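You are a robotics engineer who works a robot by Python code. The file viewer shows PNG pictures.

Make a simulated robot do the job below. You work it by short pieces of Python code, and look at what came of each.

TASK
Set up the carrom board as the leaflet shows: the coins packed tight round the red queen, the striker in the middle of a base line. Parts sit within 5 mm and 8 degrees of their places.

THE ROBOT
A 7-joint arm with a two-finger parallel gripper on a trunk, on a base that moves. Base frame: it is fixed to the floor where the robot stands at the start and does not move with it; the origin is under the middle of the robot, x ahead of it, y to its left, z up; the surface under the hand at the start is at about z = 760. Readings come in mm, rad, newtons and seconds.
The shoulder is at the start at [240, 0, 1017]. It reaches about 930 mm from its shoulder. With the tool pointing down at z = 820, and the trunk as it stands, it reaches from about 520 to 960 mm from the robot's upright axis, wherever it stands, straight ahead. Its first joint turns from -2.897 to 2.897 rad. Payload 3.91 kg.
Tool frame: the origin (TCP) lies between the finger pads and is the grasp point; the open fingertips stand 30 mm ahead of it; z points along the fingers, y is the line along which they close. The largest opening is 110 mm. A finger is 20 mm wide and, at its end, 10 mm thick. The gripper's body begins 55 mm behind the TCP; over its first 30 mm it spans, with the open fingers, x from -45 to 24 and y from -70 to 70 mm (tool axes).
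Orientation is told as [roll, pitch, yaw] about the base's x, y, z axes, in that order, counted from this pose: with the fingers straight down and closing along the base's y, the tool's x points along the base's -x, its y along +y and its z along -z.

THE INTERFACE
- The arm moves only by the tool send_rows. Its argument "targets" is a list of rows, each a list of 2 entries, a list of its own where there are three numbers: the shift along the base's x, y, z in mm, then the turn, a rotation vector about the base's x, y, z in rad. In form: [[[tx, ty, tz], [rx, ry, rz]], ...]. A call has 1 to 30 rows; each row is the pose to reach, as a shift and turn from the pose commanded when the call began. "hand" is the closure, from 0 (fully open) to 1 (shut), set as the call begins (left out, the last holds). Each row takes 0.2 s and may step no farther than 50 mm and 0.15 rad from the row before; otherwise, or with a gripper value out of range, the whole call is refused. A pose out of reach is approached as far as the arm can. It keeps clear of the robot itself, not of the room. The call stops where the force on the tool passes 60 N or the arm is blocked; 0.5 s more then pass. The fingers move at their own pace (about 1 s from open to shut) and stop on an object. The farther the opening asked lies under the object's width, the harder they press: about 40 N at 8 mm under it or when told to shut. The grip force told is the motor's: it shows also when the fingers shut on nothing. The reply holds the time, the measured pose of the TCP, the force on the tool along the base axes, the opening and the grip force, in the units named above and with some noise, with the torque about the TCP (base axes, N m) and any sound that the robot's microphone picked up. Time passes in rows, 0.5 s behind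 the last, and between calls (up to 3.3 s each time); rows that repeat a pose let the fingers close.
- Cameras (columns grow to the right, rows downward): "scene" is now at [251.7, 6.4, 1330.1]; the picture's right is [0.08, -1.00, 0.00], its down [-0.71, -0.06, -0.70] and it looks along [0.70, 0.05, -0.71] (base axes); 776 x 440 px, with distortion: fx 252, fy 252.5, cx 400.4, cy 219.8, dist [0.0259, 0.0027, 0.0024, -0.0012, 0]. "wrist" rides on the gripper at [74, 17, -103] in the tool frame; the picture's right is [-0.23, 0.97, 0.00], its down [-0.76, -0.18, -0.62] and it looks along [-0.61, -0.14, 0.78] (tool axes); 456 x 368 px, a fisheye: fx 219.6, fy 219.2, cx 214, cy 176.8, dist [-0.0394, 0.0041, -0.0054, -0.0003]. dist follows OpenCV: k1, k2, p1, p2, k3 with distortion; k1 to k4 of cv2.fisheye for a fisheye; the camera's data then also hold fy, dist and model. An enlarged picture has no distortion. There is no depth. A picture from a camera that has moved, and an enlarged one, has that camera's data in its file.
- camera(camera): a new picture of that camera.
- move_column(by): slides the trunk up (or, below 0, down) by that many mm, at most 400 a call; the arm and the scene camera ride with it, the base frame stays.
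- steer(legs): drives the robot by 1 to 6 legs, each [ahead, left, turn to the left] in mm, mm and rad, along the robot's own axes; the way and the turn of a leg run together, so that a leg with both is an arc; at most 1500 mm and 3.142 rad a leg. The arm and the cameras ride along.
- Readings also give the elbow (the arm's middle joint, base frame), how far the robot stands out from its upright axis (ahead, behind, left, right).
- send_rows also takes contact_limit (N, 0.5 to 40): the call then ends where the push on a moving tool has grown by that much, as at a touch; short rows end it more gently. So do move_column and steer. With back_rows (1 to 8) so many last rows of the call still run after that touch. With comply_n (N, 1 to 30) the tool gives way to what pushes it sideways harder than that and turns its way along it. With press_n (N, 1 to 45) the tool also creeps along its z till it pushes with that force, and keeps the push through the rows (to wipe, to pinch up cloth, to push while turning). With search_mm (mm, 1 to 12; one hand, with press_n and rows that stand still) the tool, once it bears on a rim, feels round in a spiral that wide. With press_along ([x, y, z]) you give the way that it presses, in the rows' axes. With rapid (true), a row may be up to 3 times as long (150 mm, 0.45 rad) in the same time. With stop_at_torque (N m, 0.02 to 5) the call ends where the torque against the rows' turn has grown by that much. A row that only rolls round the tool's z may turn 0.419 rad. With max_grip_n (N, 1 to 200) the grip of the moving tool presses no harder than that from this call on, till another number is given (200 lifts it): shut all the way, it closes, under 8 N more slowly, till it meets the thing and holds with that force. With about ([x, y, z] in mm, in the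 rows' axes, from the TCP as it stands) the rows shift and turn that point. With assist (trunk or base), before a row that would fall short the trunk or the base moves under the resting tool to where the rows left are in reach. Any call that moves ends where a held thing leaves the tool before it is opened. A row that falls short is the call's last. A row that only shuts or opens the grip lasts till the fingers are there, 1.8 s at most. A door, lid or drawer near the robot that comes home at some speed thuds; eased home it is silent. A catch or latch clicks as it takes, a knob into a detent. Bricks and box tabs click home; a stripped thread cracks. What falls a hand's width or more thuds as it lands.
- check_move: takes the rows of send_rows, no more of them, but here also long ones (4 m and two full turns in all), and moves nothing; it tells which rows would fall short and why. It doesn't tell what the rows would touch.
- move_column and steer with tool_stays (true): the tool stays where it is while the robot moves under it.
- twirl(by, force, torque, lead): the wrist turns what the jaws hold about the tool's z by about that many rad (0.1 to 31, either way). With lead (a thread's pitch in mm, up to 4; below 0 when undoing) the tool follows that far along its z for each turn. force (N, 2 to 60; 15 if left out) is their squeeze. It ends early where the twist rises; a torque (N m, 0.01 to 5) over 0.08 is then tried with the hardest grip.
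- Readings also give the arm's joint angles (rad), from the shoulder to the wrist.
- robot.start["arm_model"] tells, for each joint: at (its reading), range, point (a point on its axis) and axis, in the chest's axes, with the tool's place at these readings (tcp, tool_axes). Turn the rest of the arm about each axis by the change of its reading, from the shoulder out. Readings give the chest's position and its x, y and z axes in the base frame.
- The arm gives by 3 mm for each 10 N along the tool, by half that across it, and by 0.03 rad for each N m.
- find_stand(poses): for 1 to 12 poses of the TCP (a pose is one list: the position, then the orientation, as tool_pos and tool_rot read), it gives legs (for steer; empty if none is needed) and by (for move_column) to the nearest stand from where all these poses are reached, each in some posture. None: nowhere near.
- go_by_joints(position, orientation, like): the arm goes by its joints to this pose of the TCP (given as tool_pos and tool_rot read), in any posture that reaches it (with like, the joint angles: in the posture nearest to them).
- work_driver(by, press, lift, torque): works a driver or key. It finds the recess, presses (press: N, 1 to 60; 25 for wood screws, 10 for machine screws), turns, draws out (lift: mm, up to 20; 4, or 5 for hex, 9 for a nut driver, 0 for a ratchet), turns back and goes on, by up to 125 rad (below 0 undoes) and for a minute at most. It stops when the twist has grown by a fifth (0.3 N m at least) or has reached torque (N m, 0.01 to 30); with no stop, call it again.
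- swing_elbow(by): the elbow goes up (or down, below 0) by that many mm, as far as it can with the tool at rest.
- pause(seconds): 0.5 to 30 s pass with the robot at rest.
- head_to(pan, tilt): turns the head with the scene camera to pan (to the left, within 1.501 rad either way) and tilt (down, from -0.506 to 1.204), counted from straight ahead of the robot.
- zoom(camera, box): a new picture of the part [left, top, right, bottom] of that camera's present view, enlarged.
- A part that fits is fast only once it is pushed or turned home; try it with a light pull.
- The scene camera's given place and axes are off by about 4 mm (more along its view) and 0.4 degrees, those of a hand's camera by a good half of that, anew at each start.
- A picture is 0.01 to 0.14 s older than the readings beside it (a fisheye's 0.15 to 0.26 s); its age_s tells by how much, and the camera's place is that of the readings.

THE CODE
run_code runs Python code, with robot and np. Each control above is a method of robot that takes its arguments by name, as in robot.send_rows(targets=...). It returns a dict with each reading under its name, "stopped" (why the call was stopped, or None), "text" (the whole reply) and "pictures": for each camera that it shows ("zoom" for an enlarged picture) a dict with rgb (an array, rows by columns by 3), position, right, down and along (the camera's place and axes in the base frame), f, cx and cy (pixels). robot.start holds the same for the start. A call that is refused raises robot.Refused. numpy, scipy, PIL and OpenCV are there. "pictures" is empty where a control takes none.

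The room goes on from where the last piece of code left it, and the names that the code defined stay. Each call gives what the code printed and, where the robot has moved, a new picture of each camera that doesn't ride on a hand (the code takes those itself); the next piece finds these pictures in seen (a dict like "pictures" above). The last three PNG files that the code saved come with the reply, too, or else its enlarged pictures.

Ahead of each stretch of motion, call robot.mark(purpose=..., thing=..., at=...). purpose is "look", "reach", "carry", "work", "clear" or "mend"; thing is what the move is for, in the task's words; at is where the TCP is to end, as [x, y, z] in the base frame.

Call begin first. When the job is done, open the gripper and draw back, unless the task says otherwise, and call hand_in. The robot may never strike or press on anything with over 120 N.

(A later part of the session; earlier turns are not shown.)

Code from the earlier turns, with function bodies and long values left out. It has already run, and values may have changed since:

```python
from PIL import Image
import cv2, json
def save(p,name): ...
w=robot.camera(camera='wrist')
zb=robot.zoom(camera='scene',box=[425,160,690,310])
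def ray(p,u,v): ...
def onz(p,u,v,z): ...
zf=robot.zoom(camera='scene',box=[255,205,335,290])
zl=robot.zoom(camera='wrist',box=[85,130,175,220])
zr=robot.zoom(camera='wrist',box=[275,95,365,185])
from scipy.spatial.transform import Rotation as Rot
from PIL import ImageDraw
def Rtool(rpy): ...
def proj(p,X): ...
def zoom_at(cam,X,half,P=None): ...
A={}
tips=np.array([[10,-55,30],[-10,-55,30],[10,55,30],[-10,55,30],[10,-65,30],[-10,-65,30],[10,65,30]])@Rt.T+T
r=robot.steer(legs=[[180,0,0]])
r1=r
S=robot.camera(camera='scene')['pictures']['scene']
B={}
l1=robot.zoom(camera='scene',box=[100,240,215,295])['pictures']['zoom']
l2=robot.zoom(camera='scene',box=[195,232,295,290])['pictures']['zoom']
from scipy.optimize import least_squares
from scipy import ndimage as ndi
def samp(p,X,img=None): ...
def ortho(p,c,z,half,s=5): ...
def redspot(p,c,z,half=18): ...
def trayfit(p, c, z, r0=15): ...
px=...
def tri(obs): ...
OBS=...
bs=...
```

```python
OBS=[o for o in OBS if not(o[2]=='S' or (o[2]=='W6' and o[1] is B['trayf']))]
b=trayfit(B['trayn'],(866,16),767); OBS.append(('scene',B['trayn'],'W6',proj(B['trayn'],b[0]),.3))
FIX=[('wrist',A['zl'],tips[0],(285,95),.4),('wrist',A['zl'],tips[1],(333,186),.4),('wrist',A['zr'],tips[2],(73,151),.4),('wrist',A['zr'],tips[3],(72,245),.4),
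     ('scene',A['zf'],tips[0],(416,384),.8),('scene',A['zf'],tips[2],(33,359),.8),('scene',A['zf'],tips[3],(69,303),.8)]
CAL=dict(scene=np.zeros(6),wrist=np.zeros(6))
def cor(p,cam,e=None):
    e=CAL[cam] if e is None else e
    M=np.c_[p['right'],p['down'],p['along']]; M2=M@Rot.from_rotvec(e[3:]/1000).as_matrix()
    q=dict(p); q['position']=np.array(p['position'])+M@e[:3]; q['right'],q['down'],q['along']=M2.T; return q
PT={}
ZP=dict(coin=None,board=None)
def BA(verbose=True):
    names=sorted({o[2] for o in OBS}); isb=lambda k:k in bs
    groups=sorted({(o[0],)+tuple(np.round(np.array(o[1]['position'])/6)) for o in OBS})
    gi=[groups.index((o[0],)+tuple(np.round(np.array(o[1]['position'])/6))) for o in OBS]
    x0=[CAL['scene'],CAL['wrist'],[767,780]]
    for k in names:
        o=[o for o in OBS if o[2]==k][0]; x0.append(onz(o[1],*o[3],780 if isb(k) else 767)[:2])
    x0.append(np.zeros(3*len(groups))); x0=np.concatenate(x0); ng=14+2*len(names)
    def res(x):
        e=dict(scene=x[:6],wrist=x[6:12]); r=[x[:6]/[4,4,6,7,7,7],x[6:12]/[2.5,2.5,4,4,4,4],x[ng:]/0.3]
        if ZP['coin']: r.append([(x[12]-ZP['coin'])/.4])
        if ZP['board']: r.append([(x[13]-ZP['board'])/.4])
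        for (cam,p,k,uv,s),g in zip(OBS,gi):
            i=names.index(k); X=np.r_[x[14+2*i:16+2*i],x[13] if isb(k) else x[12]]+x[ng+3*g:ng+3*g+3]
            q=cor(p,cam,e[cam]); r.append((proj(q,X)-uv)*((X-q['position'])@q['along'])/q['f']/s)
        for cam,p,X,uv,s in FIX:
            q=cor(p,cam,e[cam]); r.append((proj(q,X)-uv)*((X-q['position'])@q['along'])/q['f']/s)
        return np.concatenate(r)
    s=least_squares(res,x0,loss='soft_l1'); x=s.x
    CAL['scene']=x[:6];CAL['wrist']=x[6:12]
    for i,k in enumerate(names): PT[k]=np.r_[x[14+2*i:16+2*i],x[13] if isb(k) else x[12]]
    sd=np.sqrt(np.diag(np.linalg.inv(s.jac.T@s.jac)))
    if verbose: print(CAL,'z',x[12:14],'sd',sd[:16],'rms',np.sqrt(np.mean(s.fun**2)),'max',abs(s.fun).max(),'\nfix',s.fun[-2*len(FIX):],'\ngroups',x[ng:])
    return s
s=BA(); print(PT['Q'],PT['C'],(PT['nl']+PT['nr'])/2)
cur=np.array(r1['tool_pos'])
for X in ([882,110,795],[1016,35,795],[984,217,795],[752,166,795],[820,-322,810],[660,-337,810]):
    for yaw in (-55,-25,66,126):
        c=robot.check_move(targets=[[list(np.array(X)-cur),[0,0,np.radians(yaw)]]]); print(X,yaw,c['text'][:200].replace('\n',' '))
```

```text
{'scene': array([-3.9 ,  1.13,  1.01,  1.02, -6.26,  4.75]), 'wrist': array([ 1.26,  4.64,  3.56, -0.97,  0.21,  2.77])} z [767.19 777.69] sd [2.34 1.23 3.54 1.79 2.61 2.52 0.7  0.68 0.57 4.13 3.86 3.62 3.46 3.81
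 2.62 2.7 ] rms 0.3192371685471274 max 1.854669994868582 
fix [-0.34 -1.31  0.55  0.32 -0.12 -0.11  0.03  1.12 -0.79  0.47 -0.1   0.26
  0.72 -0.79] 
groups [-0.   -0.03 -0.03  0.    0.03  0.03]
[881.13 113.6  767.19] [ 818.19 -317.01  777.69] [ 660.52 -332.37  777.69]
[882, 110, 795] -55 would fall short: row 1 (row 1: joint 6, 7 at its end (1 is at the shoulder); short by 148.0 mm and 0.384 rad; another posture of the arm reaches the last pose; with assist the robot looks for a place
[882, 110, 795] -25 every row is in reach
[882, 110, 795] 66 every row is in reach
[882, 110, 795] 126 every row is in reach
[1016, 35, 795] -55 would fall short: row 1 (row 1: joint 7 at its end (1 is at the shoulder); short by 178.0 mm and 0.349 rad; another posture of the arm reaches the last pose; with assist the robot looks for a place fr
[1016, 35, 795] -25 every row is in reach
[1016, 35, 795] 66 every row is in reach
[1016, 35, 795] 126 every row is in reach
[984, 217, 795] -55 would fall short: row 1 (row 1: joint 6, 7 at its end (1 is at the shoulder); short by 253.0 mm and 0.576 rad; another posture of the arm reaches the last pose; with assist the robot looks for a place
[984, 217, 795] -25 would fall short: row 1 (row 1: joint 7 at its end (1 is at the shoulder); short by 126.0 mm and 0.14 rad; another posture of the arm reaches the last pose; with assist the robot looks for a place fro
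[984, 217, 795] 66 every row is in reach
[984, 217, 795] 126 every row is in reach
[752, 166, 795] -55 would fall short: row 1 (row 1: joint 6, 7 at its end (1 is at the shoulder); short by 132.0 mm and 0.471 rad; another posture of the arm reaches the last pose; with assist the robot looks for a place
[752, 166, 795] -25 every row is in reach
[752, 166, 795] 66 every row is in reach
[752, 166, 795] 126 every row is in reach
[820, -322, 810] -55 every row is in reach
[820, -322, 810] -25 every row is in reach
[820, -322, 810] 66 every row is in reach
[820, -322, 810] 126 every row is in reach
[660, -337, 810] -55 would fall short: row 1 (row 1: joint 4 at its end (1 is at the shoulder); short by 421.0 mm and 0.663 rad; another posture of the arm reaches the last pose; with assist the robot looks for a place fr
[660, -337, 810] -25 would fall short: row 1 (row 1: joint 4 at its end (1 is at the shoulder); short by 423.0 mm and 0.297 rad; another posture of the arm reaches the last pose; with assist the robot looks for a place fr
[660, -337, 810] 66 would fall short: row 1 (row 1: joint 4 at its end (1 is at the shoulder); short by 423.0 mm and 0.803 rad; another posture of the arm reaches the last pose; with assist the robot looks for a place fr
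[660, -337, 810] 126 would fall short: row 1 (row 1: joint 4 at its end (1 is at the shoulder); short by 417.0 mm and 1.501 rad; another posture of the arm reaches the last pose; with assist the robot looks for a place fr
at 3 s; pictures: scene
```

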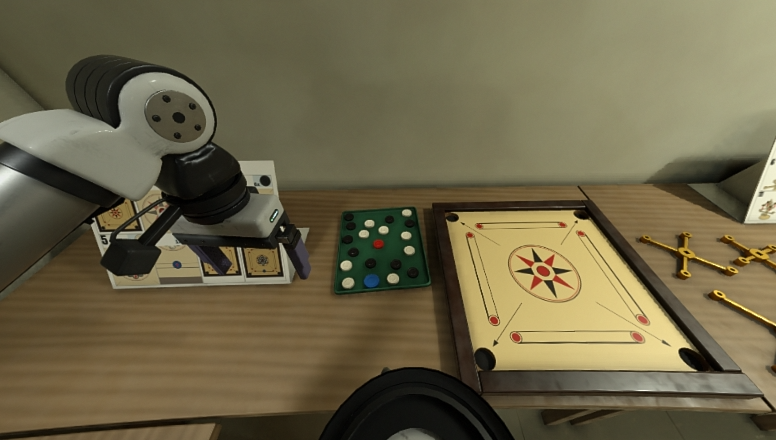

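```python
ST=dict(p=np.array([623.8,226.3,1040.2]),yaw=0.0,r=r1)
def hand(wd): return float(1-wd/110)
def rounded(pts,rad):
    pts=[np.array(p,float) for p in pts]; out=[pts[0]]
    for i in range(1,len(pts)-1):
        a,b,c=pts[i-1],pts[i],pts[i+1]; r=rad[i-1] if hasattr(rad,'__len__') else rad
        ra,rc=(r if hasattr(r,'__len__') else (r,r))
        la,lc=np.linalg.norm(a-b),np.linalg.norm(c-b)
        ra=min(ra,la*(1 if i==1 else .5)); rc=min(rc,lc*(1 if i==len(pts)-2 else .5))
        p0=b+(a-b)/la*ra; p2=b+(c-b)/lc*rc
        for t in np.linspace(0,1,25): out.append((1-t)**2*p0+2*t*(1-t)*b+t*t*p2)
    out.append(pts[-1]); out=np.array(out)
    s=np.r_[0,np.cumsum(np.linalg.norm(np.diff(out,axis=0),axis=1)+1e-9)]
    return out,s
def plan(pts,yaw=None,rad=30,vmax=225,acc=300,dec=200,ylock=(0,0),p0=None,y0=None):
    p0=ST['p'] if p0 is None else p0; y0=ST['yaw'] if y0 is None else y0
    yaw=y0 if yaw is None else yaw
    P,s=rounded([p0]+list(pts),rad); L=s[-1]
    g=np.linspace(0,L,2001); m=(g[1:]+g[:-1])/2
    v=np.minimum(vmax,np.minimum(np.sqrt(2*acc*m),np.sqrt(2*dec*(L-m)))); t=np.r_[0,np.cumsum(np.diff(g)/v)]
    n=max(1,int(np.ceil(t[-1]/0.2)))
    while True:
        ss=np.interp(np.arange(1,n+1)/n*t[-1],t,g)
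        u=np.clip((ss-ylock[0])/max(L-ylock[0]-ylock[1],1e-6),0,1); ys=np.radians(yaw-y0)*u
        if abs(np.diff(np.r_[0,ys])).max()<0.147: break
        n+=1
    X=np.stack([np.interp(ss,s,P[:,i]) for i in range(3)],1)
    return [[[float(a) for a in x-p0],[0.,0.,float(y)]] for x,y in zip(X,ys)],X[-1],yaw
def brief(r):
    print('t',r['t'],'pos',r['tool_pos'],'err',np.array(r['tool_pos'])-ST['p'],'rot',r['tool_rot'],'F',r['contact_force'],'w',r['grip_width'],r['finger_force'],'stop',r['stopped'],[l for l in r['text'].split('\n') if 'sound' in l.lower() or 'heard' in l.lower()])
def go(pts,yaw=None,wd=None,kw={},**k):
    rows,X,yaw=plan(pts,yaw,**k); a=dict(kw)
    if wd is not None: a['hand']=hand(wd)
    r=robot.send_rows(targets=rows,**a); ST.update(p=X,yaw=yaw,r=r); print(len(rows),'rows',end=' '); brief(r)
    if r['stopped']: ST['p']=np.array(r['tool_pos']); print(r['text'])
    return r
def grip(wd,**kw):
    r=robot.send_rows(targets=[[[0,0,0],[0,0,0]]],hand=hand(wd),**kw); ST['r']=r; brief(r); return r
q=PT['Q']
robot.mark(purpose='reach',thing='red queen',at=[float(q[0]),float(q[1]),795])
r=go([[q[0],q[1],900],[q[0],q[1],835]],yaw=6,wd=42,rad=[(120,45)]); print(r['text'])
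W=robot.camera(camera='wrist')['pictures']['wrist']; print(r['pictures'].keys())
Image.fromarray(W['rgb']).resize((912,736),Image.LANCZOS).save('a.png')
T=np.array(r['tool_pos']); Rt=Rtool(r['tool_rot'])
zt=zoom_at('wrist',T+Rt@[0,0,35],55,cor(W,'wrist')); Image.fromarray(zt['rgb']).resize((912,912),Image.LANCZOS).save('b.png')
```

```text
13 rows t 5.8 pos [881.6, 113.4, 834.5] err [ 0.47 -0.2  -0.5 ] rot [0.002, 0.0, 0.104] F [0.1, -0.1, 0.1] w 41.8 0.1 stop None []
t: 5.8
tool_pos: [881.6, 113.4, 834.5]
tool_rot: [0.002, 0.0, 0.104]
contact_force: [0.1, -0.1, 0.1]
wrist_torque: [-0.02, 0.03, 0.0]
grip_width: 41.8
finger_force: 0.1
joint angles: [-1.185, 1.747, 1.641, 1.897, 1.428, 1.454, 2.342]
elbow: [582.8, 316.8, 1078.8]
joints allow a turn about the tool's z of: [0.524, -5.411]
trunk travel left (down, up): [-532.0, 150.0]
robot x, y, heading: [178.8, -3.5, -0.0]
stands out: [754.0, 340.0, 389.0, 340.0]
chest position: [318.7, 0.2, 1018.0]
chest axes: [[1.0, 0.0, 0.0], [0.0, 1.0, 0.0], [0.0, 0.0, 1.0]]
head pan, tilt: [0.079, 0.791]
dict_keys([])
at 6 s; pictures: scene, a.png, b.png
```

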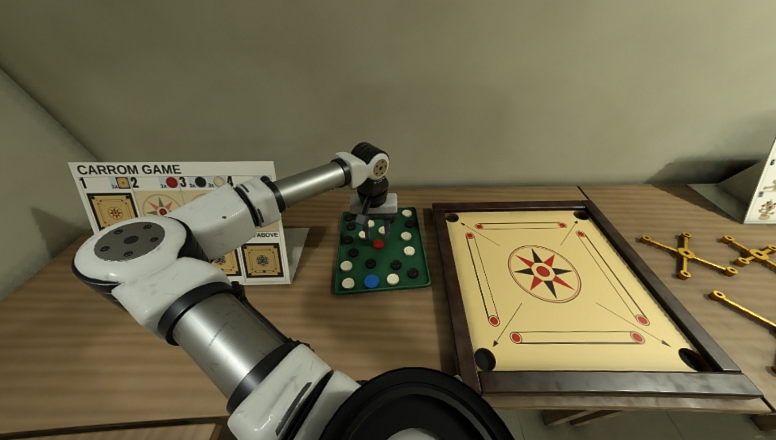

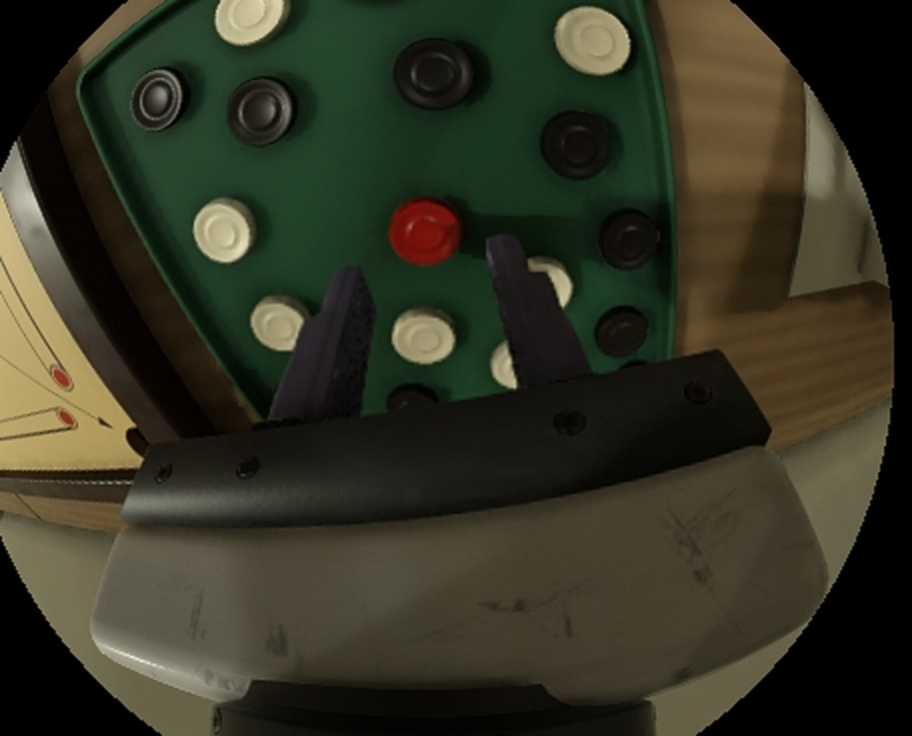

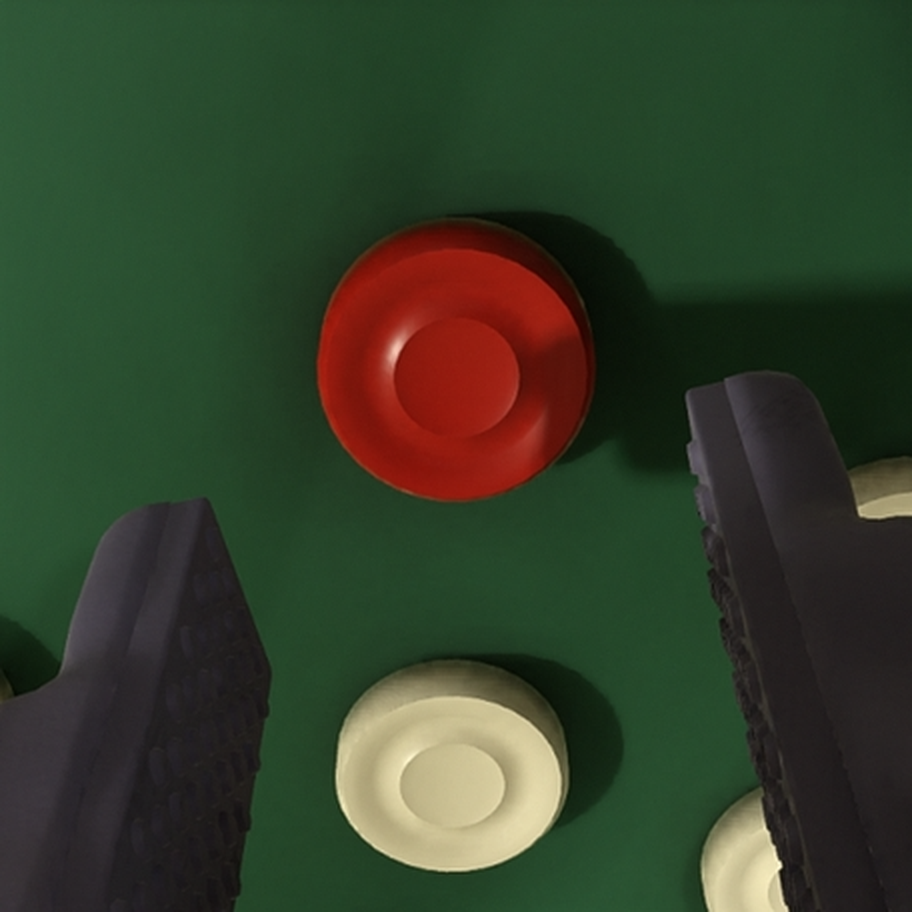

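```python
Wc=cor(W,'wrist')
for k in ['Q','K5','K6','K7','K4','K3','W6','W7','W3']:
    p=zoom_at('wrist',PT[k],32,Wc); b=trayfit(cor(p,'wrist'),PT[k],767); print(k,p['position'],p['along']*100,b[0]-PT[k],np.array(b[1:]))
    if b[3]<0.2: OBS.append(('wrist',p,k,proj(cor(p,'wrist'),b[0]),.3 if k[0]=='K' else .15))
for k in ['lf','fl']:
    p=zoom_at('wrist',PT[k],12,Wc); X,d=redspot(cor(p,'wrist'),PT[k],777.7); print(k,X-PT[k],d,p['f'])
    if 15<d<19: OBS.append(('wrist',p,k,proj(cor(p,'wrist'),X),1.0))
S=seen['scene']
sz=zoom_at('scene',T+Rt@[0,0,35],30,cor(S,'scene')); print(sz['position'],S['position'])
tp=np.array([[10,-20.9,30],[-10,-20.9,30],[10,20.9,30],[-10,20.9,30]])@Rt.T+T
print(proj(cor(zt,'wrist'),tp)*2+.5,proj(cor(sz,'scene'),tp))
save(sz,'a.png')
save(robot.zoom(camera='scene',box=[65,155,280,235])['pictures']['zoom'],'b.png')
```

```text
Q [806.6 121.7 937.9] [ 61.67  -7.53 -78.35] [ 1.86 -0.32 -0.19] [15.12  0.7   0.1 ]
K5 [806.6 121.7 937.9] [ 61.67  -7.53 -78.35] [ 1.48 -0.98 -0.19] [14.63  0.24  0.14]
K6 [806.6 121.7 937.9] [ 61.67  -7.53 -78.35] [ 1.2  -1.87 -0.19] [14.58  0.    0.11]
K7 [806.6 121.7 937.9] [ 61.67  -7.53 -78.35] [ 1.37 -0.29 -0.19] [14.2   1.82  0.16]
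K4 [806.6 121.7 937.9] [ 61.67  -7.53 -78.35] [ 1.59 -0.66 -0.19] [14.59  1.02  0.13]
K3 [806.6 121.7 937.9] [ 61.67  -7.53 -78.35] [ 1.59 -0.25 -0.19] [14.73  1.57  0.13]
W6 [806.6 121.7 937.9] [ 61.67  -7.53 -78.35] [ 1.45 -0.52 -0.19] [14.75  1.96  0.07]
Traceback (most recent call last):
  File "code12", line 4, in <module>
    p=zoom_at('wrist',PT[k],32,Wc); b=trayfit(cor(p,'wrist'),PT[k],767); print(k,p['position'],p['along']*100,b[0]-PT[k],np.array(b[1:]))
  File "code6", line 22, in zoom_at
    return robot.zoom(camera=cam,box=[float(u-half),float(v-hv),float(u+half),float(v+hv)])['pictures']['zoom']
           ~~~~~~~~~~^^^^^^^^^^^^^^^^^^^^^^^^^^^^^^^^^^^^^^^^^^^^^^^^^^^^^^^^^^^^^^^^^^^^^^
Refused: -13.656491634693083 is not a number from 0 to 368
at 6 s; pictures: 072_zoom.png, 073_zoom.png, 074_zoom.png
```

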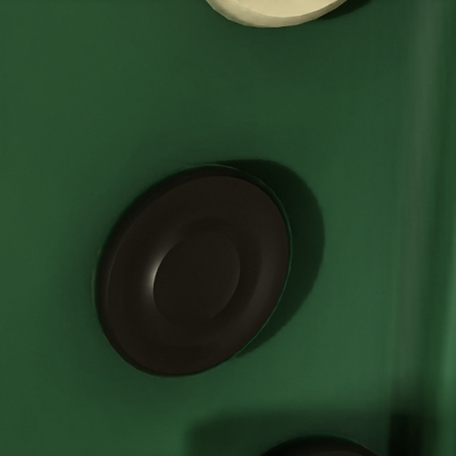

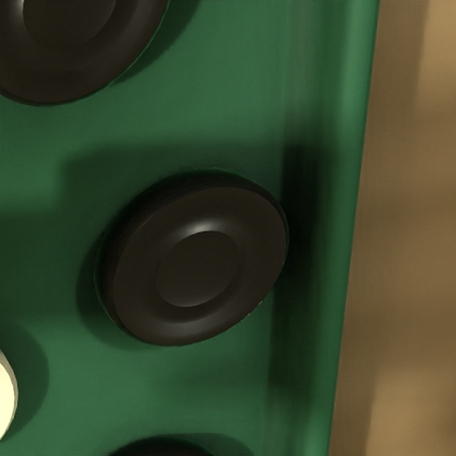

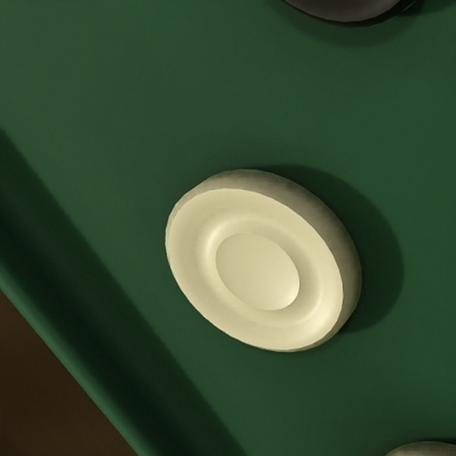

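```python
def zoom_at(cam,X,half,P=None):
    if P is None: P=cor(robot.camera(camera=cam)['pictures'][cam],cam)
    u,v=proj(P,X); hv=half*(440/776 if cam=='scene' else 1); Wd,H=(776,440) if cam=='scene' else (456,368)
    return robot.zoom(camera=cam,box=[float(max(0,u-half)),float(max(0,v-hv)),float(min(Wd,u+half)),float(min(H,v+hv))])['pictures']['zoom']
OBS=[o for o in OBS if not(o[0]=='wrist' and o[2]=='K6')]
for k in ['W7','W3']:
    p=zoom_at('wrist',PT[k],32,Wc); b=trayfit(cor(p,'wrist'),PT[k],767); print(k,b[0]-PT[k],np.array(b[1:]))
    if b[3]<0.2: OBS.append(('wrist',p,k,proj(cor(p,'wrist'),b[0]),.3 if k[0]=='K' else .15))
for k in ['lf','fl']:
    p=zoom_at('wrist',PT[k],12,Wc); X,d=redspot(cor(p,'wrist'),PT[k],777.7); print(k,X-PT[k],d,p['f'])
    if 15<d<19: OBS.append(('wrist',p,k,proj(cor(p,'wrist'),X),.4))
S=robot.camera(camera='scene')['pictures']['scene']
sz=zoom_at('scene',T+Rt@[0,0,35],30,cor(S,'scene')); print(sz['position'],S['position'])
tp=np.array([[10,-20.9,30],[-10,-20.9,30],[10,20.9,30],[-10,20.9,30]])@Rt.T+T
s=BA(); print(PT['Q'],PT['C'])
print(proj(cor(zt,'wrist'),tp)*2+.5,proj(cor(sz,'scene'),tp))
print('cam in tool',Rt.T@(W['position']-T), Rtool(robot.start['tool_rot']).T@(w['pictures']['wrist']['position']-robot.start['tool_pos']))
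save(sz,'a.png')
save(robot.zoom(camera='scene',box=[65,155,280,235])['pictures']['zoom'],'b.png')
```

```text
W7 [ 1.54 -0.58 -0.19] [14.6   1.2   0.07]
W3 [ 1.4  -0.49 -0.19] [14.77  2.16  0.09]
lf [1.63 1.11 0.01] 16.742652662254372 1517.6
fl [1.48 1.34 0.01] 16.777598116239695 1465.9
[ 430.4    6.4 1330.7] [ 430.4    6.4 1330.7]
{'scene': array([-2.98,  1.4 ,  0.35,  2.06, -6.63,  5.64]), 'wrist': array([ 1.48,  4.67,  3.42, -0.53, -1.12,  3.5 ])} z [766.58 776.44] sd [1.46 0.94 1.18 1.32 1.78 1.63 0.45 0.53 0.56 3.08 2.37 1.99 0.77 0.96
 0.98 1.08] rms 0.3568367599589464 max 1.86673788739399 
fix [-0.25 -1.03  0.67  0.54 -0.39 -0.07 -0.16  1.14 -1.37  0.59 -0.42  0.51
  0.39 -0.48] 
groups [ 0.15 -0.02  0.08 -0.31  0.1  -0.07  0.09 -0.08 -0.  ]
[882.92 113.33 766.58] [ 819.54 -318.66  776.44]
[[201.56 470.53]
 [269.97 656.76]
 [667.67 365.03]
 [701.37 567.03]] [[481.35 241.33]
 [483.03 170.65]
 [283.16 246.02]
 [288.82 175.19]]
cam in tool [  73.73   16.25 -103.37] [  75.4    16.   -101.68]
at 6 s; pictures: a.png, b.png
```

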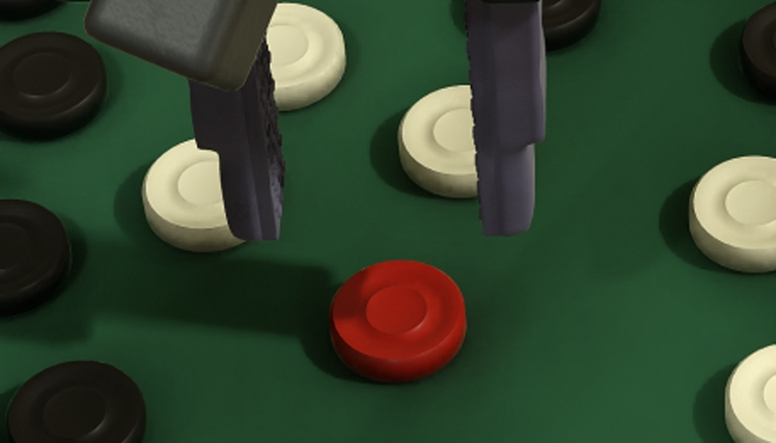

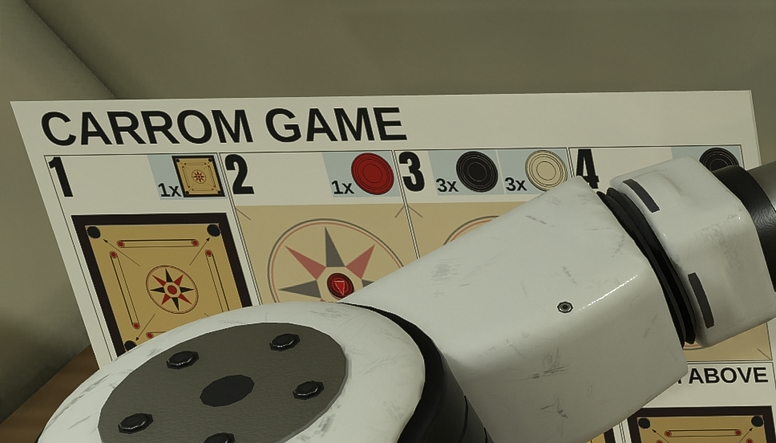

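```python
np.set_printoptions(precision=4)
W0=w['pictures']['wrist']
Ra=np.array(robot.start['arm_model']['tool_axes']).T; Rb=Rtool([0.001,0,np.radians(6)])
Ma=Ra.T@np.c_[W0['right'],W0['down'],W0['along']]; Mb=Rb.T@np.c_[W['right'],W['down'],W['along']]
print(Ma.T,Mb.T); np.set_printoptions(precision=2)
MW=Rot.from_matrix(Ma).as_matrix(); PW=np.array([74,17,-103.])
def retie(p,T,R):
    q=dict(p); q['rep']=p.get('rep',p['position']); q['position']=T+R@PW; q['right'],q['down'],q['along']=(R@MW).T; return q
Ta=np.array([445.5,226.5,1040.4]); Tb=np.array([881.35,113.5,834.75])
OBS=[(o[0],retie(o[1],Tb,Rb))+o[2:] if o[0]=='wrist' else o for o in OBS]
tl=lambda T,R,v: T+R@np.array(v,float)
h=lambda u,v:((u-.5)/2,(v-.5)/2)
za,zb_,zt_=retie(A['zl'],Ta,Ra),retie(A['zr'],Ta,Ra),retie(zt,Tb,Rb)
FIX=[('wrist',za,tl(Ta,Ra,[10,-55,30]),(285,95),.4),('wrist',za,tl(Ta,Ra,[-10,-55,30]),(333,186),.4),('wrist',zb_,tl(Ta,Ra,[10,55,30]),(73,151),.4),('wrist',zb_,tl(Ta,Ra,[-10,55,30]),(72,245),.4),
 ('wrist',zt_,tl(Tb,Rb,[10,-21,30]),h(208,496),.3),('wrist',zt_,tl(Tb,Rb,[-10,-21,30]),h(273,677),.3),('wrist',zt_,tl(Tb,Rb,[10,21,30]),h(684,388),.3),
 ('scene',A['zf'],tl(Ta,Ra,[10,-55,30]),(416,384),.8),('scene',A['zf'],tl(Ta,Ra,[10,55,30]),(33,359),.8),('scene',A['zf'],tl(Ta,Ra,[-10,55,30]),(69,303),.8),
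 ('scene',sz,tl(Tb,Rb,[10,-21,30]),(482,236),.5),('scene',sz,tl(Tb,Rb,[10,21,30]),(279,240),.5)]
s=BA(); print(PT['Q'],PT['C'])
```

```text
[[-0.2262  0.9741  0.0004]
 [-0.7623 -0.1768 -0.6227]
 [-0.6064 -0.1412  0.7824]] [[-0.2291  0.9734 -0.0029]
 [-0.7622 -0.1812 -0.6216]
 [-0.6055 -0.1401  0.7834]]
{'scene': array([-3.19,  1.64,  1.53,  0.42, -6.12,  5.41]), 'wrist': array([ 0.07,  3.08,  3.79, -0.09, -1.11,  7.39])} z [765.99 775.98] sd [1.36 0.91 1.04 1.25 1.78 1.63 0.42 0.49 0.54 3.06 2.35 1.99 0.68 0.87
 0.92 0.87] rms 0.40277806258399085 max 1.8466777561625918 
fix [-0.42 -0.31  0.68  1.24 -0.79 -0.67 -0.37  0.49  0.21 -0.87  1.25  0.27
 -1.51 -0.18 -1.29 -0.   -0.63  0.02  0.16 -1.04 -0.75 -0.36  0.69  0.03] 
groups [ 0.08 -0.   -0.01 -0.02  0.15  0.16 -0.06 -0.14 -0.15]
[881.18 112.84 765.99] [ 818.13 -318.19  775.98]
at 6 s; pictures: none, as the robot has not moved
```

```python
ZG=793.8
def wpic(X=None,half=55):
    T=ST['p']; R=Rtool([0,0,np.radians(ST['yaw'])])
    Wn=cor(retie(W,T,R),'wrist')
    p=zoom_at('wrist',T+R@[0,0,28] if X is None else X,half,Wn); return retie(p,T,R)
def big(p,name): Image.fromarray(p['rgb']).resize((800,800),Image.LANCZOS).save(name)
q=PT['Q']
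r=go([[q[0],q[1],ZG]],vmax=100,dec=120)
p1=wpic(); b=trayfit(cor(p1,'wrist'),q,766); print(b,p1['rep']-p1['position'])
if np.linalg.norm(b[0][:2]-q[:2])<2.5 and abs(r['contact_force'][2])<2:
    r=grip(0,max_grip_n=18)
p2=wpic(); big(p1,'a.png'); big(p2,'b.png')
```

```text
5 rows t 7.1 pos [880.2, 113.1, 794.0] err [-0.98  0.26  0.2 ] rot [0.002, 0.0, 0.104] F [0.0, -0.3, 0.9] w 41.8 0.0 stop None []
(array([880.89, 112.66, 766.  ]), np.float64(14.355377617343608), np.float64(1.8596634970923331), np.float64(0.10602054683565054)) [-0.9   0.19 -0.3 ]
t 8.5 pos [880.2, 113.1, 794.1] err [-0.98  0.26  0.3 ] rot [0.002, 0.0, 0.104] F [-0.1, 0.0, 2.2] w 28.7 14.8 stop None []
at 9 s; pictures: scene, a.png, b.png
```

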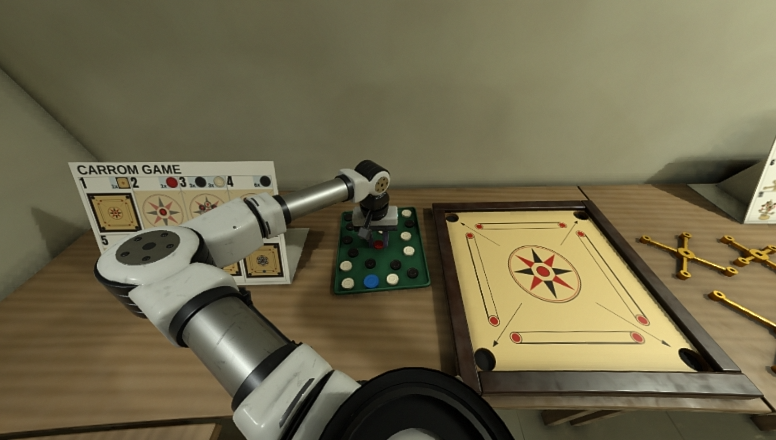

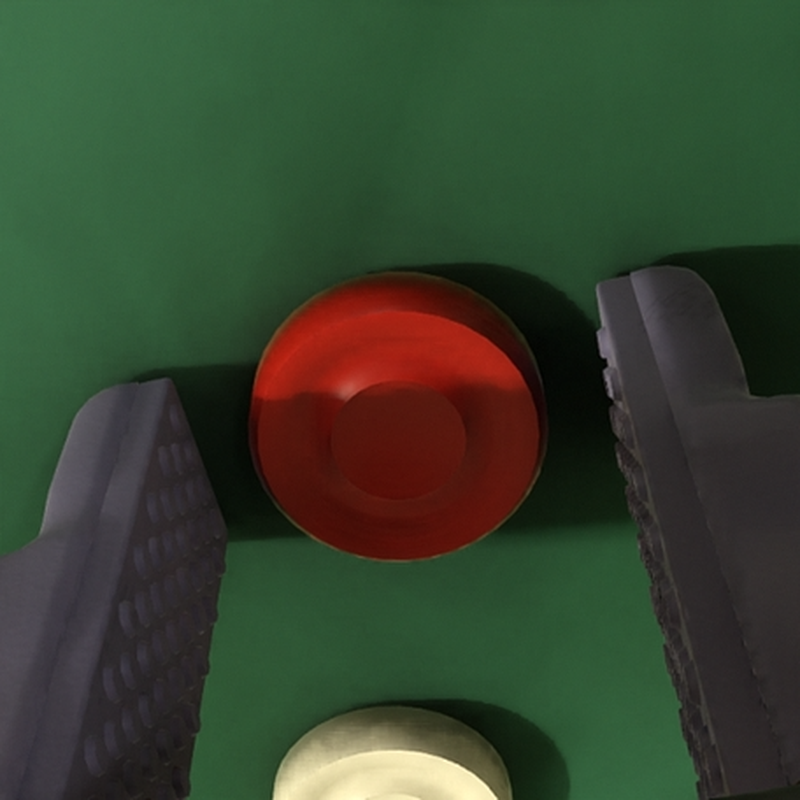

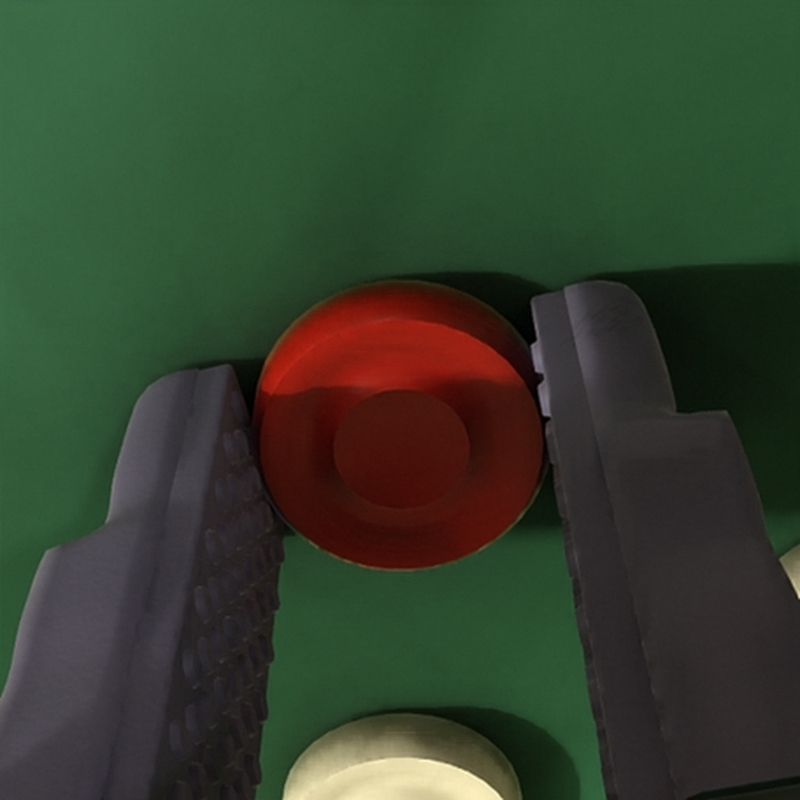

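```python
p3=wpic(); print(p1['f'],p2['f'],p3['f'],p3['rep']-p3['position'])
ims=[]
for p in (p1,p3):
    im,X=ortho(cor(p,'wrist'),ST['p'],769.5,25,10); im=Image.fromarray(np.clip(im*1.4,0,255).astype(np.uint8)); d=ImageDraw.Draw(im)
    for rr in (65,150): d.ellipse([250-rr,250-rr,250+rr,250+rr],outline='yellow')
    ims.append(np.array(im))
Image.fromarray(np.hstack(ims)).save('a.png')
S=seen['scene']; sz2=zoom_at('scene',PT['Q'],25,cor(S,'scene')); save(sz2,'b.png')
print(proj(cor(sz2,'scene'),np.array([tl(ST['p'],Rb,[10,-14.4,30]),tl(ST['p'],Rb,[10,14.4,30])])))
# leaflet pitch from panel 4 (homography on the star tips, radius 75)
star=np.array([(334,69),(453,117),(513,231),(480,345),(376,394),(259,348),(196,236),(228,120)],float)
ang=np.radians(np.arange(8)*45); H,_=cv2.findHomography(star,np.c_[np.sin(ang),np.cos(ang)]*75.5)
cs=np.array([(353,231),(345,165),(406,198),(415,262),(363,297),(302,264),(293,199),(283,125),(397,123),(466,222),(422,322),(310,324),(240,226)],float)
o=cv2.perspectiveTransform(cs[None],H)[0]; print(np.c_[o,np.linalg.norm(o-o[0],axis=1),np.degrees(np.arctan2(*(o-o[0]).T))])
Pc=cor(B['c'],'scene'); st=np.array([onz(Pc,*uv,776) for uv in [(325,86),(463,122),(572,223),(583,339),(474,394),(314,345),(215,231),(225,127)]])-PT['C']; print(np.linalg.norm(st,axis=1),np.degrees(np.arctan2(st[:,1],st[:,0])))
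```

```text
826.5 826.5 826.5 [-1.    0.19 -0.2 ]
[[465.25 269.45]
 [307.64 273.42]]
[[  -0.9     1.18    0.      0.  ]
 [  -0.67   31.8    30.62    0.42]
 [  26.34   16.16   31.08   61.19]
 [  26.85  -13.72   31.49  118.24]
 [  -0.17  -29.76   30.95  178.64]
 [ -27.26  -13.86   30.35 -119.7 ]
 [ -27.44   16.43   30.61  -60.13]
 [ -27.53   50.54   56.09  -28.35]
 [  26.48   50.79   56.66   28.89]
 [  53.57    4.61   54.58   86.4 ]
 [  26.64  -41.99   51.2   147.47]
 [ -27.24  -42.08   50.65 -148.66]
 [ -54.32    4.27   53.51  -86.69]]
[74.86 75.31 75.3  75.2  75.35 75.47 74.81 74.77] [   5.45  -39.41  -84.36 -129.47 -174.48  140.53   95.73   50.26]
at 9 s; pictures: a.png, b.png
```

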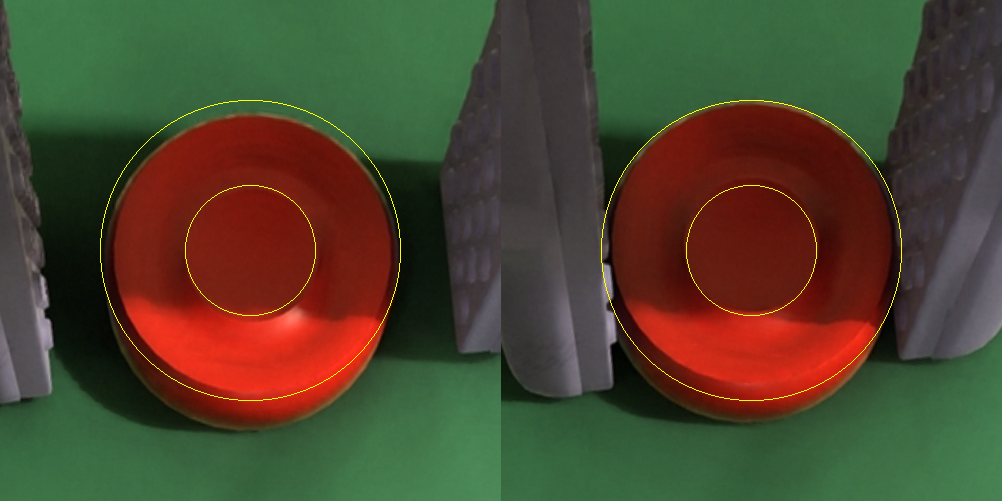

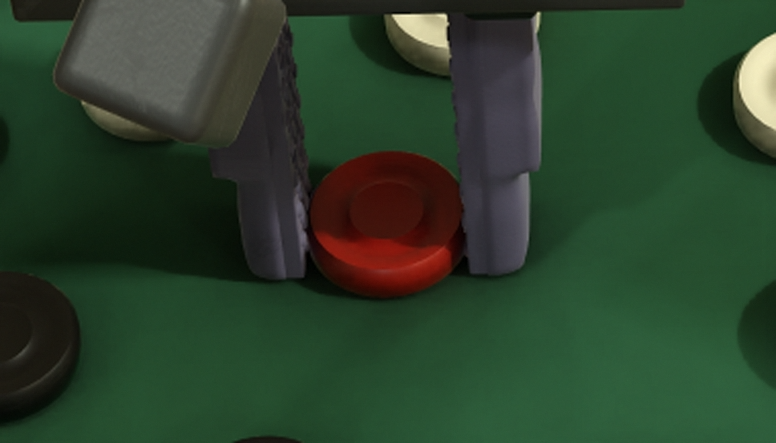

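```python
def go(pts,yaw=None,wd=None,kw={},settle=False,**k):
    rows,X,yaw=plan(pts,yaw,**k); a=dict(kw)
    if settle: rows=rows+[rows[-1]]
    if wd is not None: a['hand']=hand(wd)
    r=robot.send_rows(targets=rows,**a); ST.update(p=X,yaw=yaw,r=r); print(len(rows),'rows',end=' '); brief(r)
    if r['stopped']: ST['p']=np.array(r['tool_pos']); print(r['text'])
    return r
C=PT['C']; p=ST['p']
robot.mark(purpose='carry',thing='red queen',at=[float(C[0]),float(C[1]),807.5])
r=go([[p[0],p[1],868],[C[0],C[1],868],[C[0],C[1],812.5]],rad=[(55,130),(130,45)],settle=True); print(r['text'])
p4=wpic(half=100); big(p4,'a.png')
S=robot.camera(camera='scene')['pictures']['scene']; sz3=zoom_at('scene',C,45,cor(S,'scene')); save(sz3,'b.png'); print(p4['rep']-p4['position'])
```

```text
17 rows t 12.3 pos [818.6, -318.4, 812.5] err [ 0.47 -0.21  0.  ] rot [0.0, -0.001, 0.102] F [-0.1, 0.4, -0.2] w 28.7 15.2 stop None []
t: 12.3
tool_pos: [818.6, -318.4, 812.5]
tool_rot: [0.0, -0.001, 0.102]
contact_force: [-0.1, 0.4, -0.2]
wrist_torque: [0.03, -0.02, -0.02]
grip_width: 28.7
finger_force: 15.2
joint angles: [-0.197, 1.759, 1.73, 1.77, 1.414, 1.379, 1.497]
elbow: [772.0, 36.7, 1078.7]
joints allow a turn about the tool's z of: [1.396, -4.538]
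trunk travel left (down, up): [-532.0, 150.0]
robot x, y, heading: [178.8, -3.5, -0.0]
stands out: [688.0, 340.0, 340.0, 376.0]
chest position: [318.7, 0.2, 1018.0]
chest axes: [[1.0, 0.0, 0.0], [0.0, 1.0, 0.0], [0.0, 0.0, 1.0]]
head pan, tilt: [0.079, 0.791]
[ 0.85  0.02 -1.1 ]
at 12 s; pictures: scene, a.png, b.png
```

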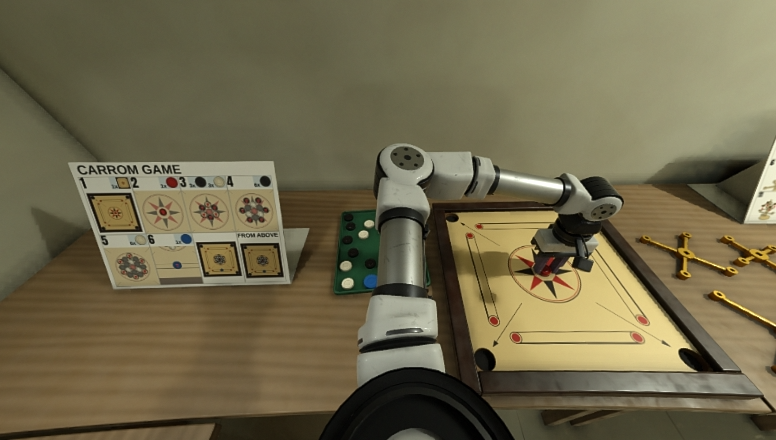

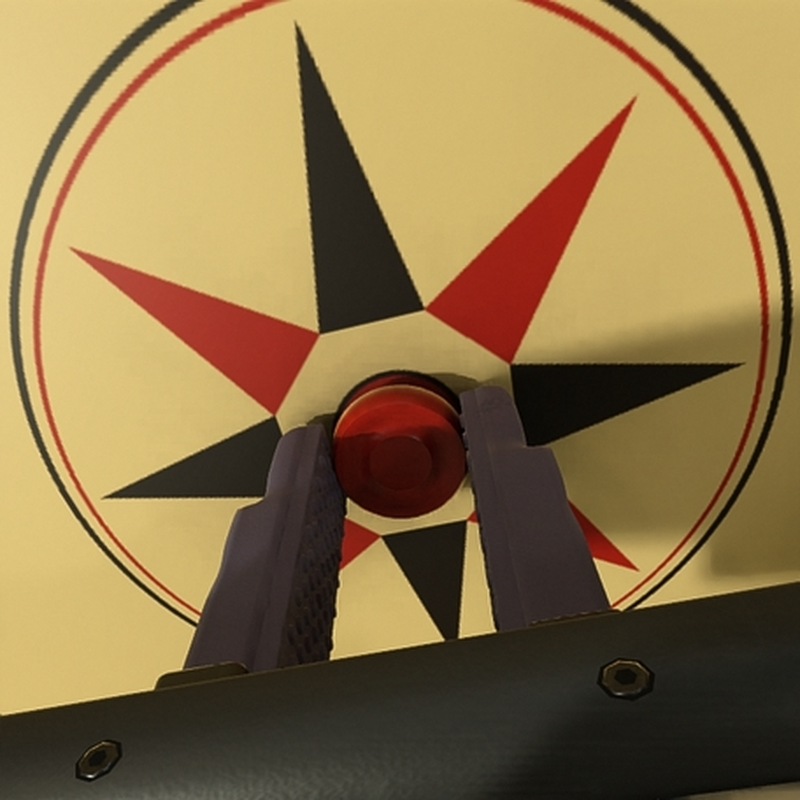

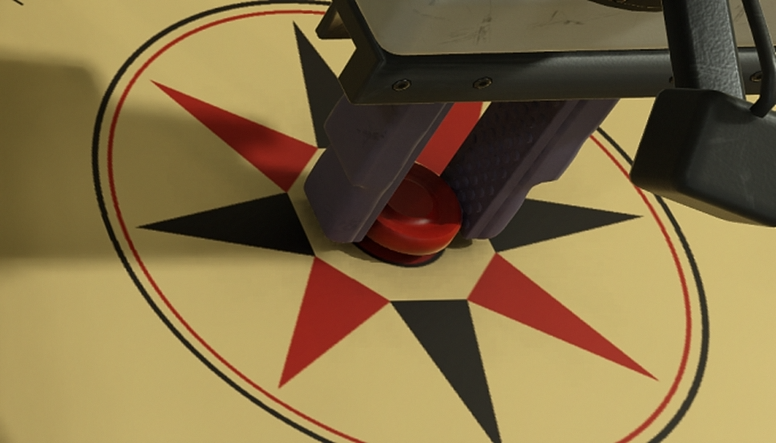

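```python
la=robot.zoom(camera='scene',box=[70,155,290,292])['pictures']['zoom']; lb=robot.zoom(camera='scene',box=[100,230,205,290])['pictures']['zoom']; lc=robot.zoom(camera='scene',box=[192,230,292,288])['pictures']['zoom']
Image.fromarray(np.vstack([la['rgb'],lb['rgb'],lc['rgb']])).save('a.png')
def ringfit(p,c,z,r0=84.5,wd=3):
    c=np.array(c[:2],float); a=np.linspace(0,2*np.pi,240,endpoint=False); n=np.c_[np.cos(a),np.sin(a)]; par=np.r_[c,r0]
    for it in range(3):
        rr=par[2]+np.arange(-wd-2,wd+2.01,0.1); X=np.concatenate([par[:2]+rr[None,:,None]*n[:,None],np.full((240,len(rr),1),z)],-1)
        I=ndi.gaussian_filter1d(samp(p,X)[...,0],4,axis=1)
        sc=(np.minimum(I[:,:-36],I[:,36:])-I[:,18:-18])/(np.minimum(I[:,:-36],I[:,36:])+20)
        j=sc.argmax(1); ok=sc.max(1)>0.3; E=X[np.arange(240),j+18,:2][ok]
        s=least_squares(lambda q:np.linalg.norm(E-q[:2],axis=1)-q[2],par,loss='cauchy',f_scale=.3); par=s.x
    return par,ok.sum(),np.median(abs(s.fun))
print('scene',ringfit(cor(B['c'],'scene'),C,776),ringfit(cor(sz3,'scene'),C,776))
print('wrist',ringfit(cor(p4,'wrist'),C,776))
k=456/800; Pw=cor(p4,'wrist')
st=np.array([onz(Pw,(u+.5)*k-.5,(v+.5)*k-.5,776) for u,v in [(319,334),(426,310),(512,364),(275,416),(382,535),(468,521)]])-C; print(st,np.linalg.norm(st,axis=1),np.degrees(np.arctan2(st[:,1],st[:,0])))
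print((st[0]+st[5])/2,(st[1]+st[4])/2)
zc_=769.5-ZG+ST['p'][2]
print('coin',onz(Pw,(401+.5)*k-.5,(462+.5)*k-.5,zc_)-ST['p'])
im,X=ortho(Pw,ST['p'],zc_,25,10); im=Image.fromarray(np.clip(im*1.4,0,255).astype(np.uint8)); d=ImageDraw.Draw(im)
for rr in (70,150): d.ellipse([250-rr,250-rr,250+rr,250+rr],outline='yellow')
im.save('b.png')
```

```text
scene (array([ 818.16, -318.03,   83.  ]), np.int64(240), np.float64(0.0005201170747142214)) (array([ 818.05, -317.95,   82.97]), np.int64(139), np.float64(0.0031401461748430393))
wrist (array([ 818.15, -317.95,   83.01]), np.int64(142), np.float64(0.0017173796627218962))
[[-25.01 -13.61   0.02]
 [-26.94   8.85   0.02]
 [-13.37  25.83   0.02]
 [ -8.29 -27.11   0.02]
 [ 27.26  -8.13   0.02]
 [ 25.84  13.86   0.02]] [28.47 28.36 29.09 28.35 28.44 29.32] [-151.45  161.82  117.37 -107.01  -16.61   28.21]
[0.41 0.13 0.02] [0.16 0.36 0.02]
coin [  0.16   0.18 -24.3 ]
at 12 s; pictures: a.png, b.png
```

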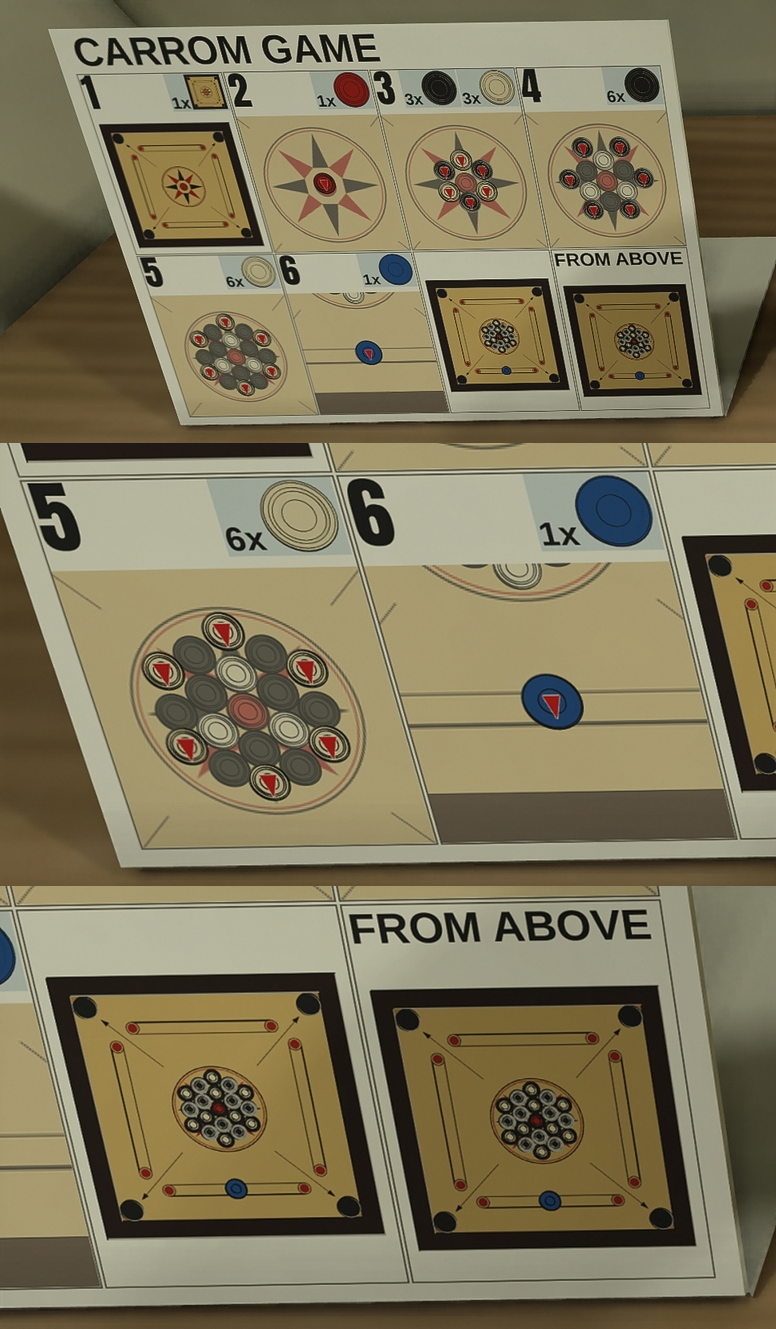

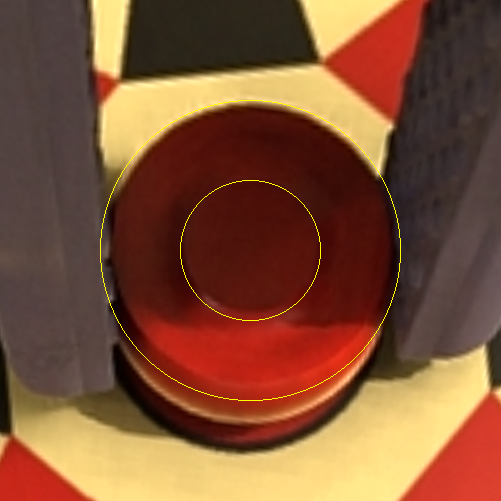

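```python
C=np.array([818.15,-318.0,776.0]); TH=5.53
rows=[[[0,0.1,-d],[0,0,0]] for d in (2.0,3.4,4.3,5.1,5.8,6.5)]
r=robot.send_rows(targets=rows,contact_limit=2.0); print(r['text'])
```

```text
t: 13.8
tool_pos: [818.6, -317.0, 808.0]
tool_rot: [0.0, -0.001, 0.102]
contact_force: [0.1, -0.1, 0.6]
wrist_torque: [0.03, 0.01, 0.01]
grip_width: 28.7
finger_force: 14.9
joint angles: [-0.197, 1.754, 1.737, 1.768, 1.421, 1.374, 1.496]
elbow: [773.8, 32.9, 1078.1]
joints allow a turn about the tool's z of: [1.396, -4.538]
trunk travel left (down, up): [-533.0, 149.0]
robot x, y, heading: [178.8, -3.5, -0.0]
stands out: [688.0, 340.0, 340.0, 376.0]
chest position: [318.7, 0.2, 1018.0]
chest axes: [[1.0, 0.0, 0.0], [0.0, 1.0, 0.0], [0.0, 0.0, 1.0]]
head pan, tilt: [0.079, 0.791]
stopped in row 5: the force on the tool changed by as much as was asked; the commanded pose now lies on the row's line, as far along as the tool got
at 14 s; pictures: scene
```

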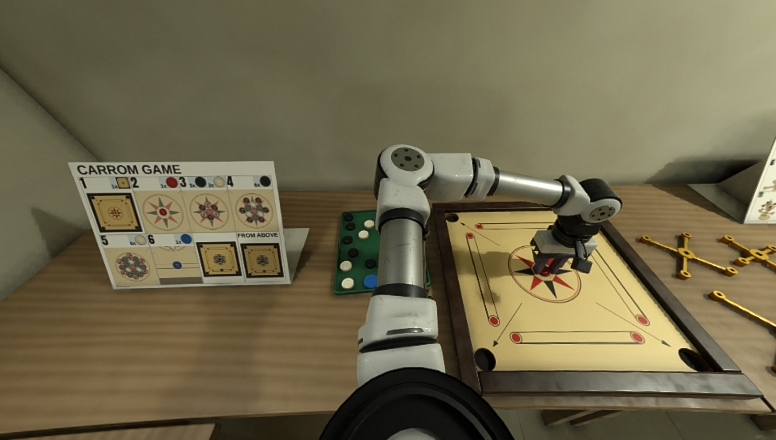

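```python
ST['p']=np.array([ST['p'][0],ST['p'][1]+0.1,808.0]); ST['r']=r
p5=wpic(half=110); print(ST['p'],ringfit(cor(p5,'wrist'),C,776,83),p5['rep']-p5['position'])
im,X=ortho(cor(p5,'wrist'),C,776,90,4); Image.fromarray(im.astype(np.uint8)).save('a.png')
# tray rim
Pf=cor(B['trayf'],'scene');Pn=cor(B['trayn'],'scene');Pt=cor(B['tray'],'scene')
im,X=ortho(Pt,(885,105),772,190,2.4); im=Image.fromarray(np.clip(im*1.5,0,255).astype(np.uint8)); d=ImageDraw.Draw(im)
for k in px:
    if k in PT: d.text(((105-PT[k][1])*2.4+450,(885-PT[k][0])*2.4+450),k,fill='magenta')
im.save('b.png')
for k in sorted(PT): print(k,PT[k])
```

```text
[ 818.13 -318.09  808.  ] (array([ 818.08, -317.35,   82.73]), np.int64(174), np.float64(0.0061838929982158675)) [-0.55 -0.48  0.9 ]
C [ 818.13 -318.19  775.98]
K1 [984.18 221.38 765.99]
K2 [945.84 206.57 765.99]
K3 [892.81 204.2  765.99]
K4 [848.19 177.96 765.99]
K5 [815.31 124.29 765.99]
K6 [816.11  56.06 765.99]
K7 [793.84  10.42 765.99]
K8 [982.7   92.33 765.99]
K9 [969.69  28.25 765.99]
Q [881.18 112.84 765.99]
W1 [959.03 151.7  765.99]
W2 [914.8  161.19 765.99]
W3 [934.97 105.   765.99]
W4 [1014.54   39.99  765.99]
W5 [917.71  35.86 765.99]
W6 [863.83  23.93 765.99]
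W7 [802.44 187.62 765.99]
W8 [751.35 170.73 765.99]
W9 [771.52  60.18 765.99]
fl [ 963.83 -179.97  775.98]
fr [ 987.54 -425.45  775.98]
lf [ 925.4  -148.27  775.98]
ln [ 680.19 -172.02  775.98]
nl [ 648.48 -210.66  775.98]
nr [ 672.2  -456.39  775.98]
rf [ 956.05 -464.05  775.98]
rn [ 710.72 -488.11  775.98]
at 14 s; pictures: a.png, b.png
```

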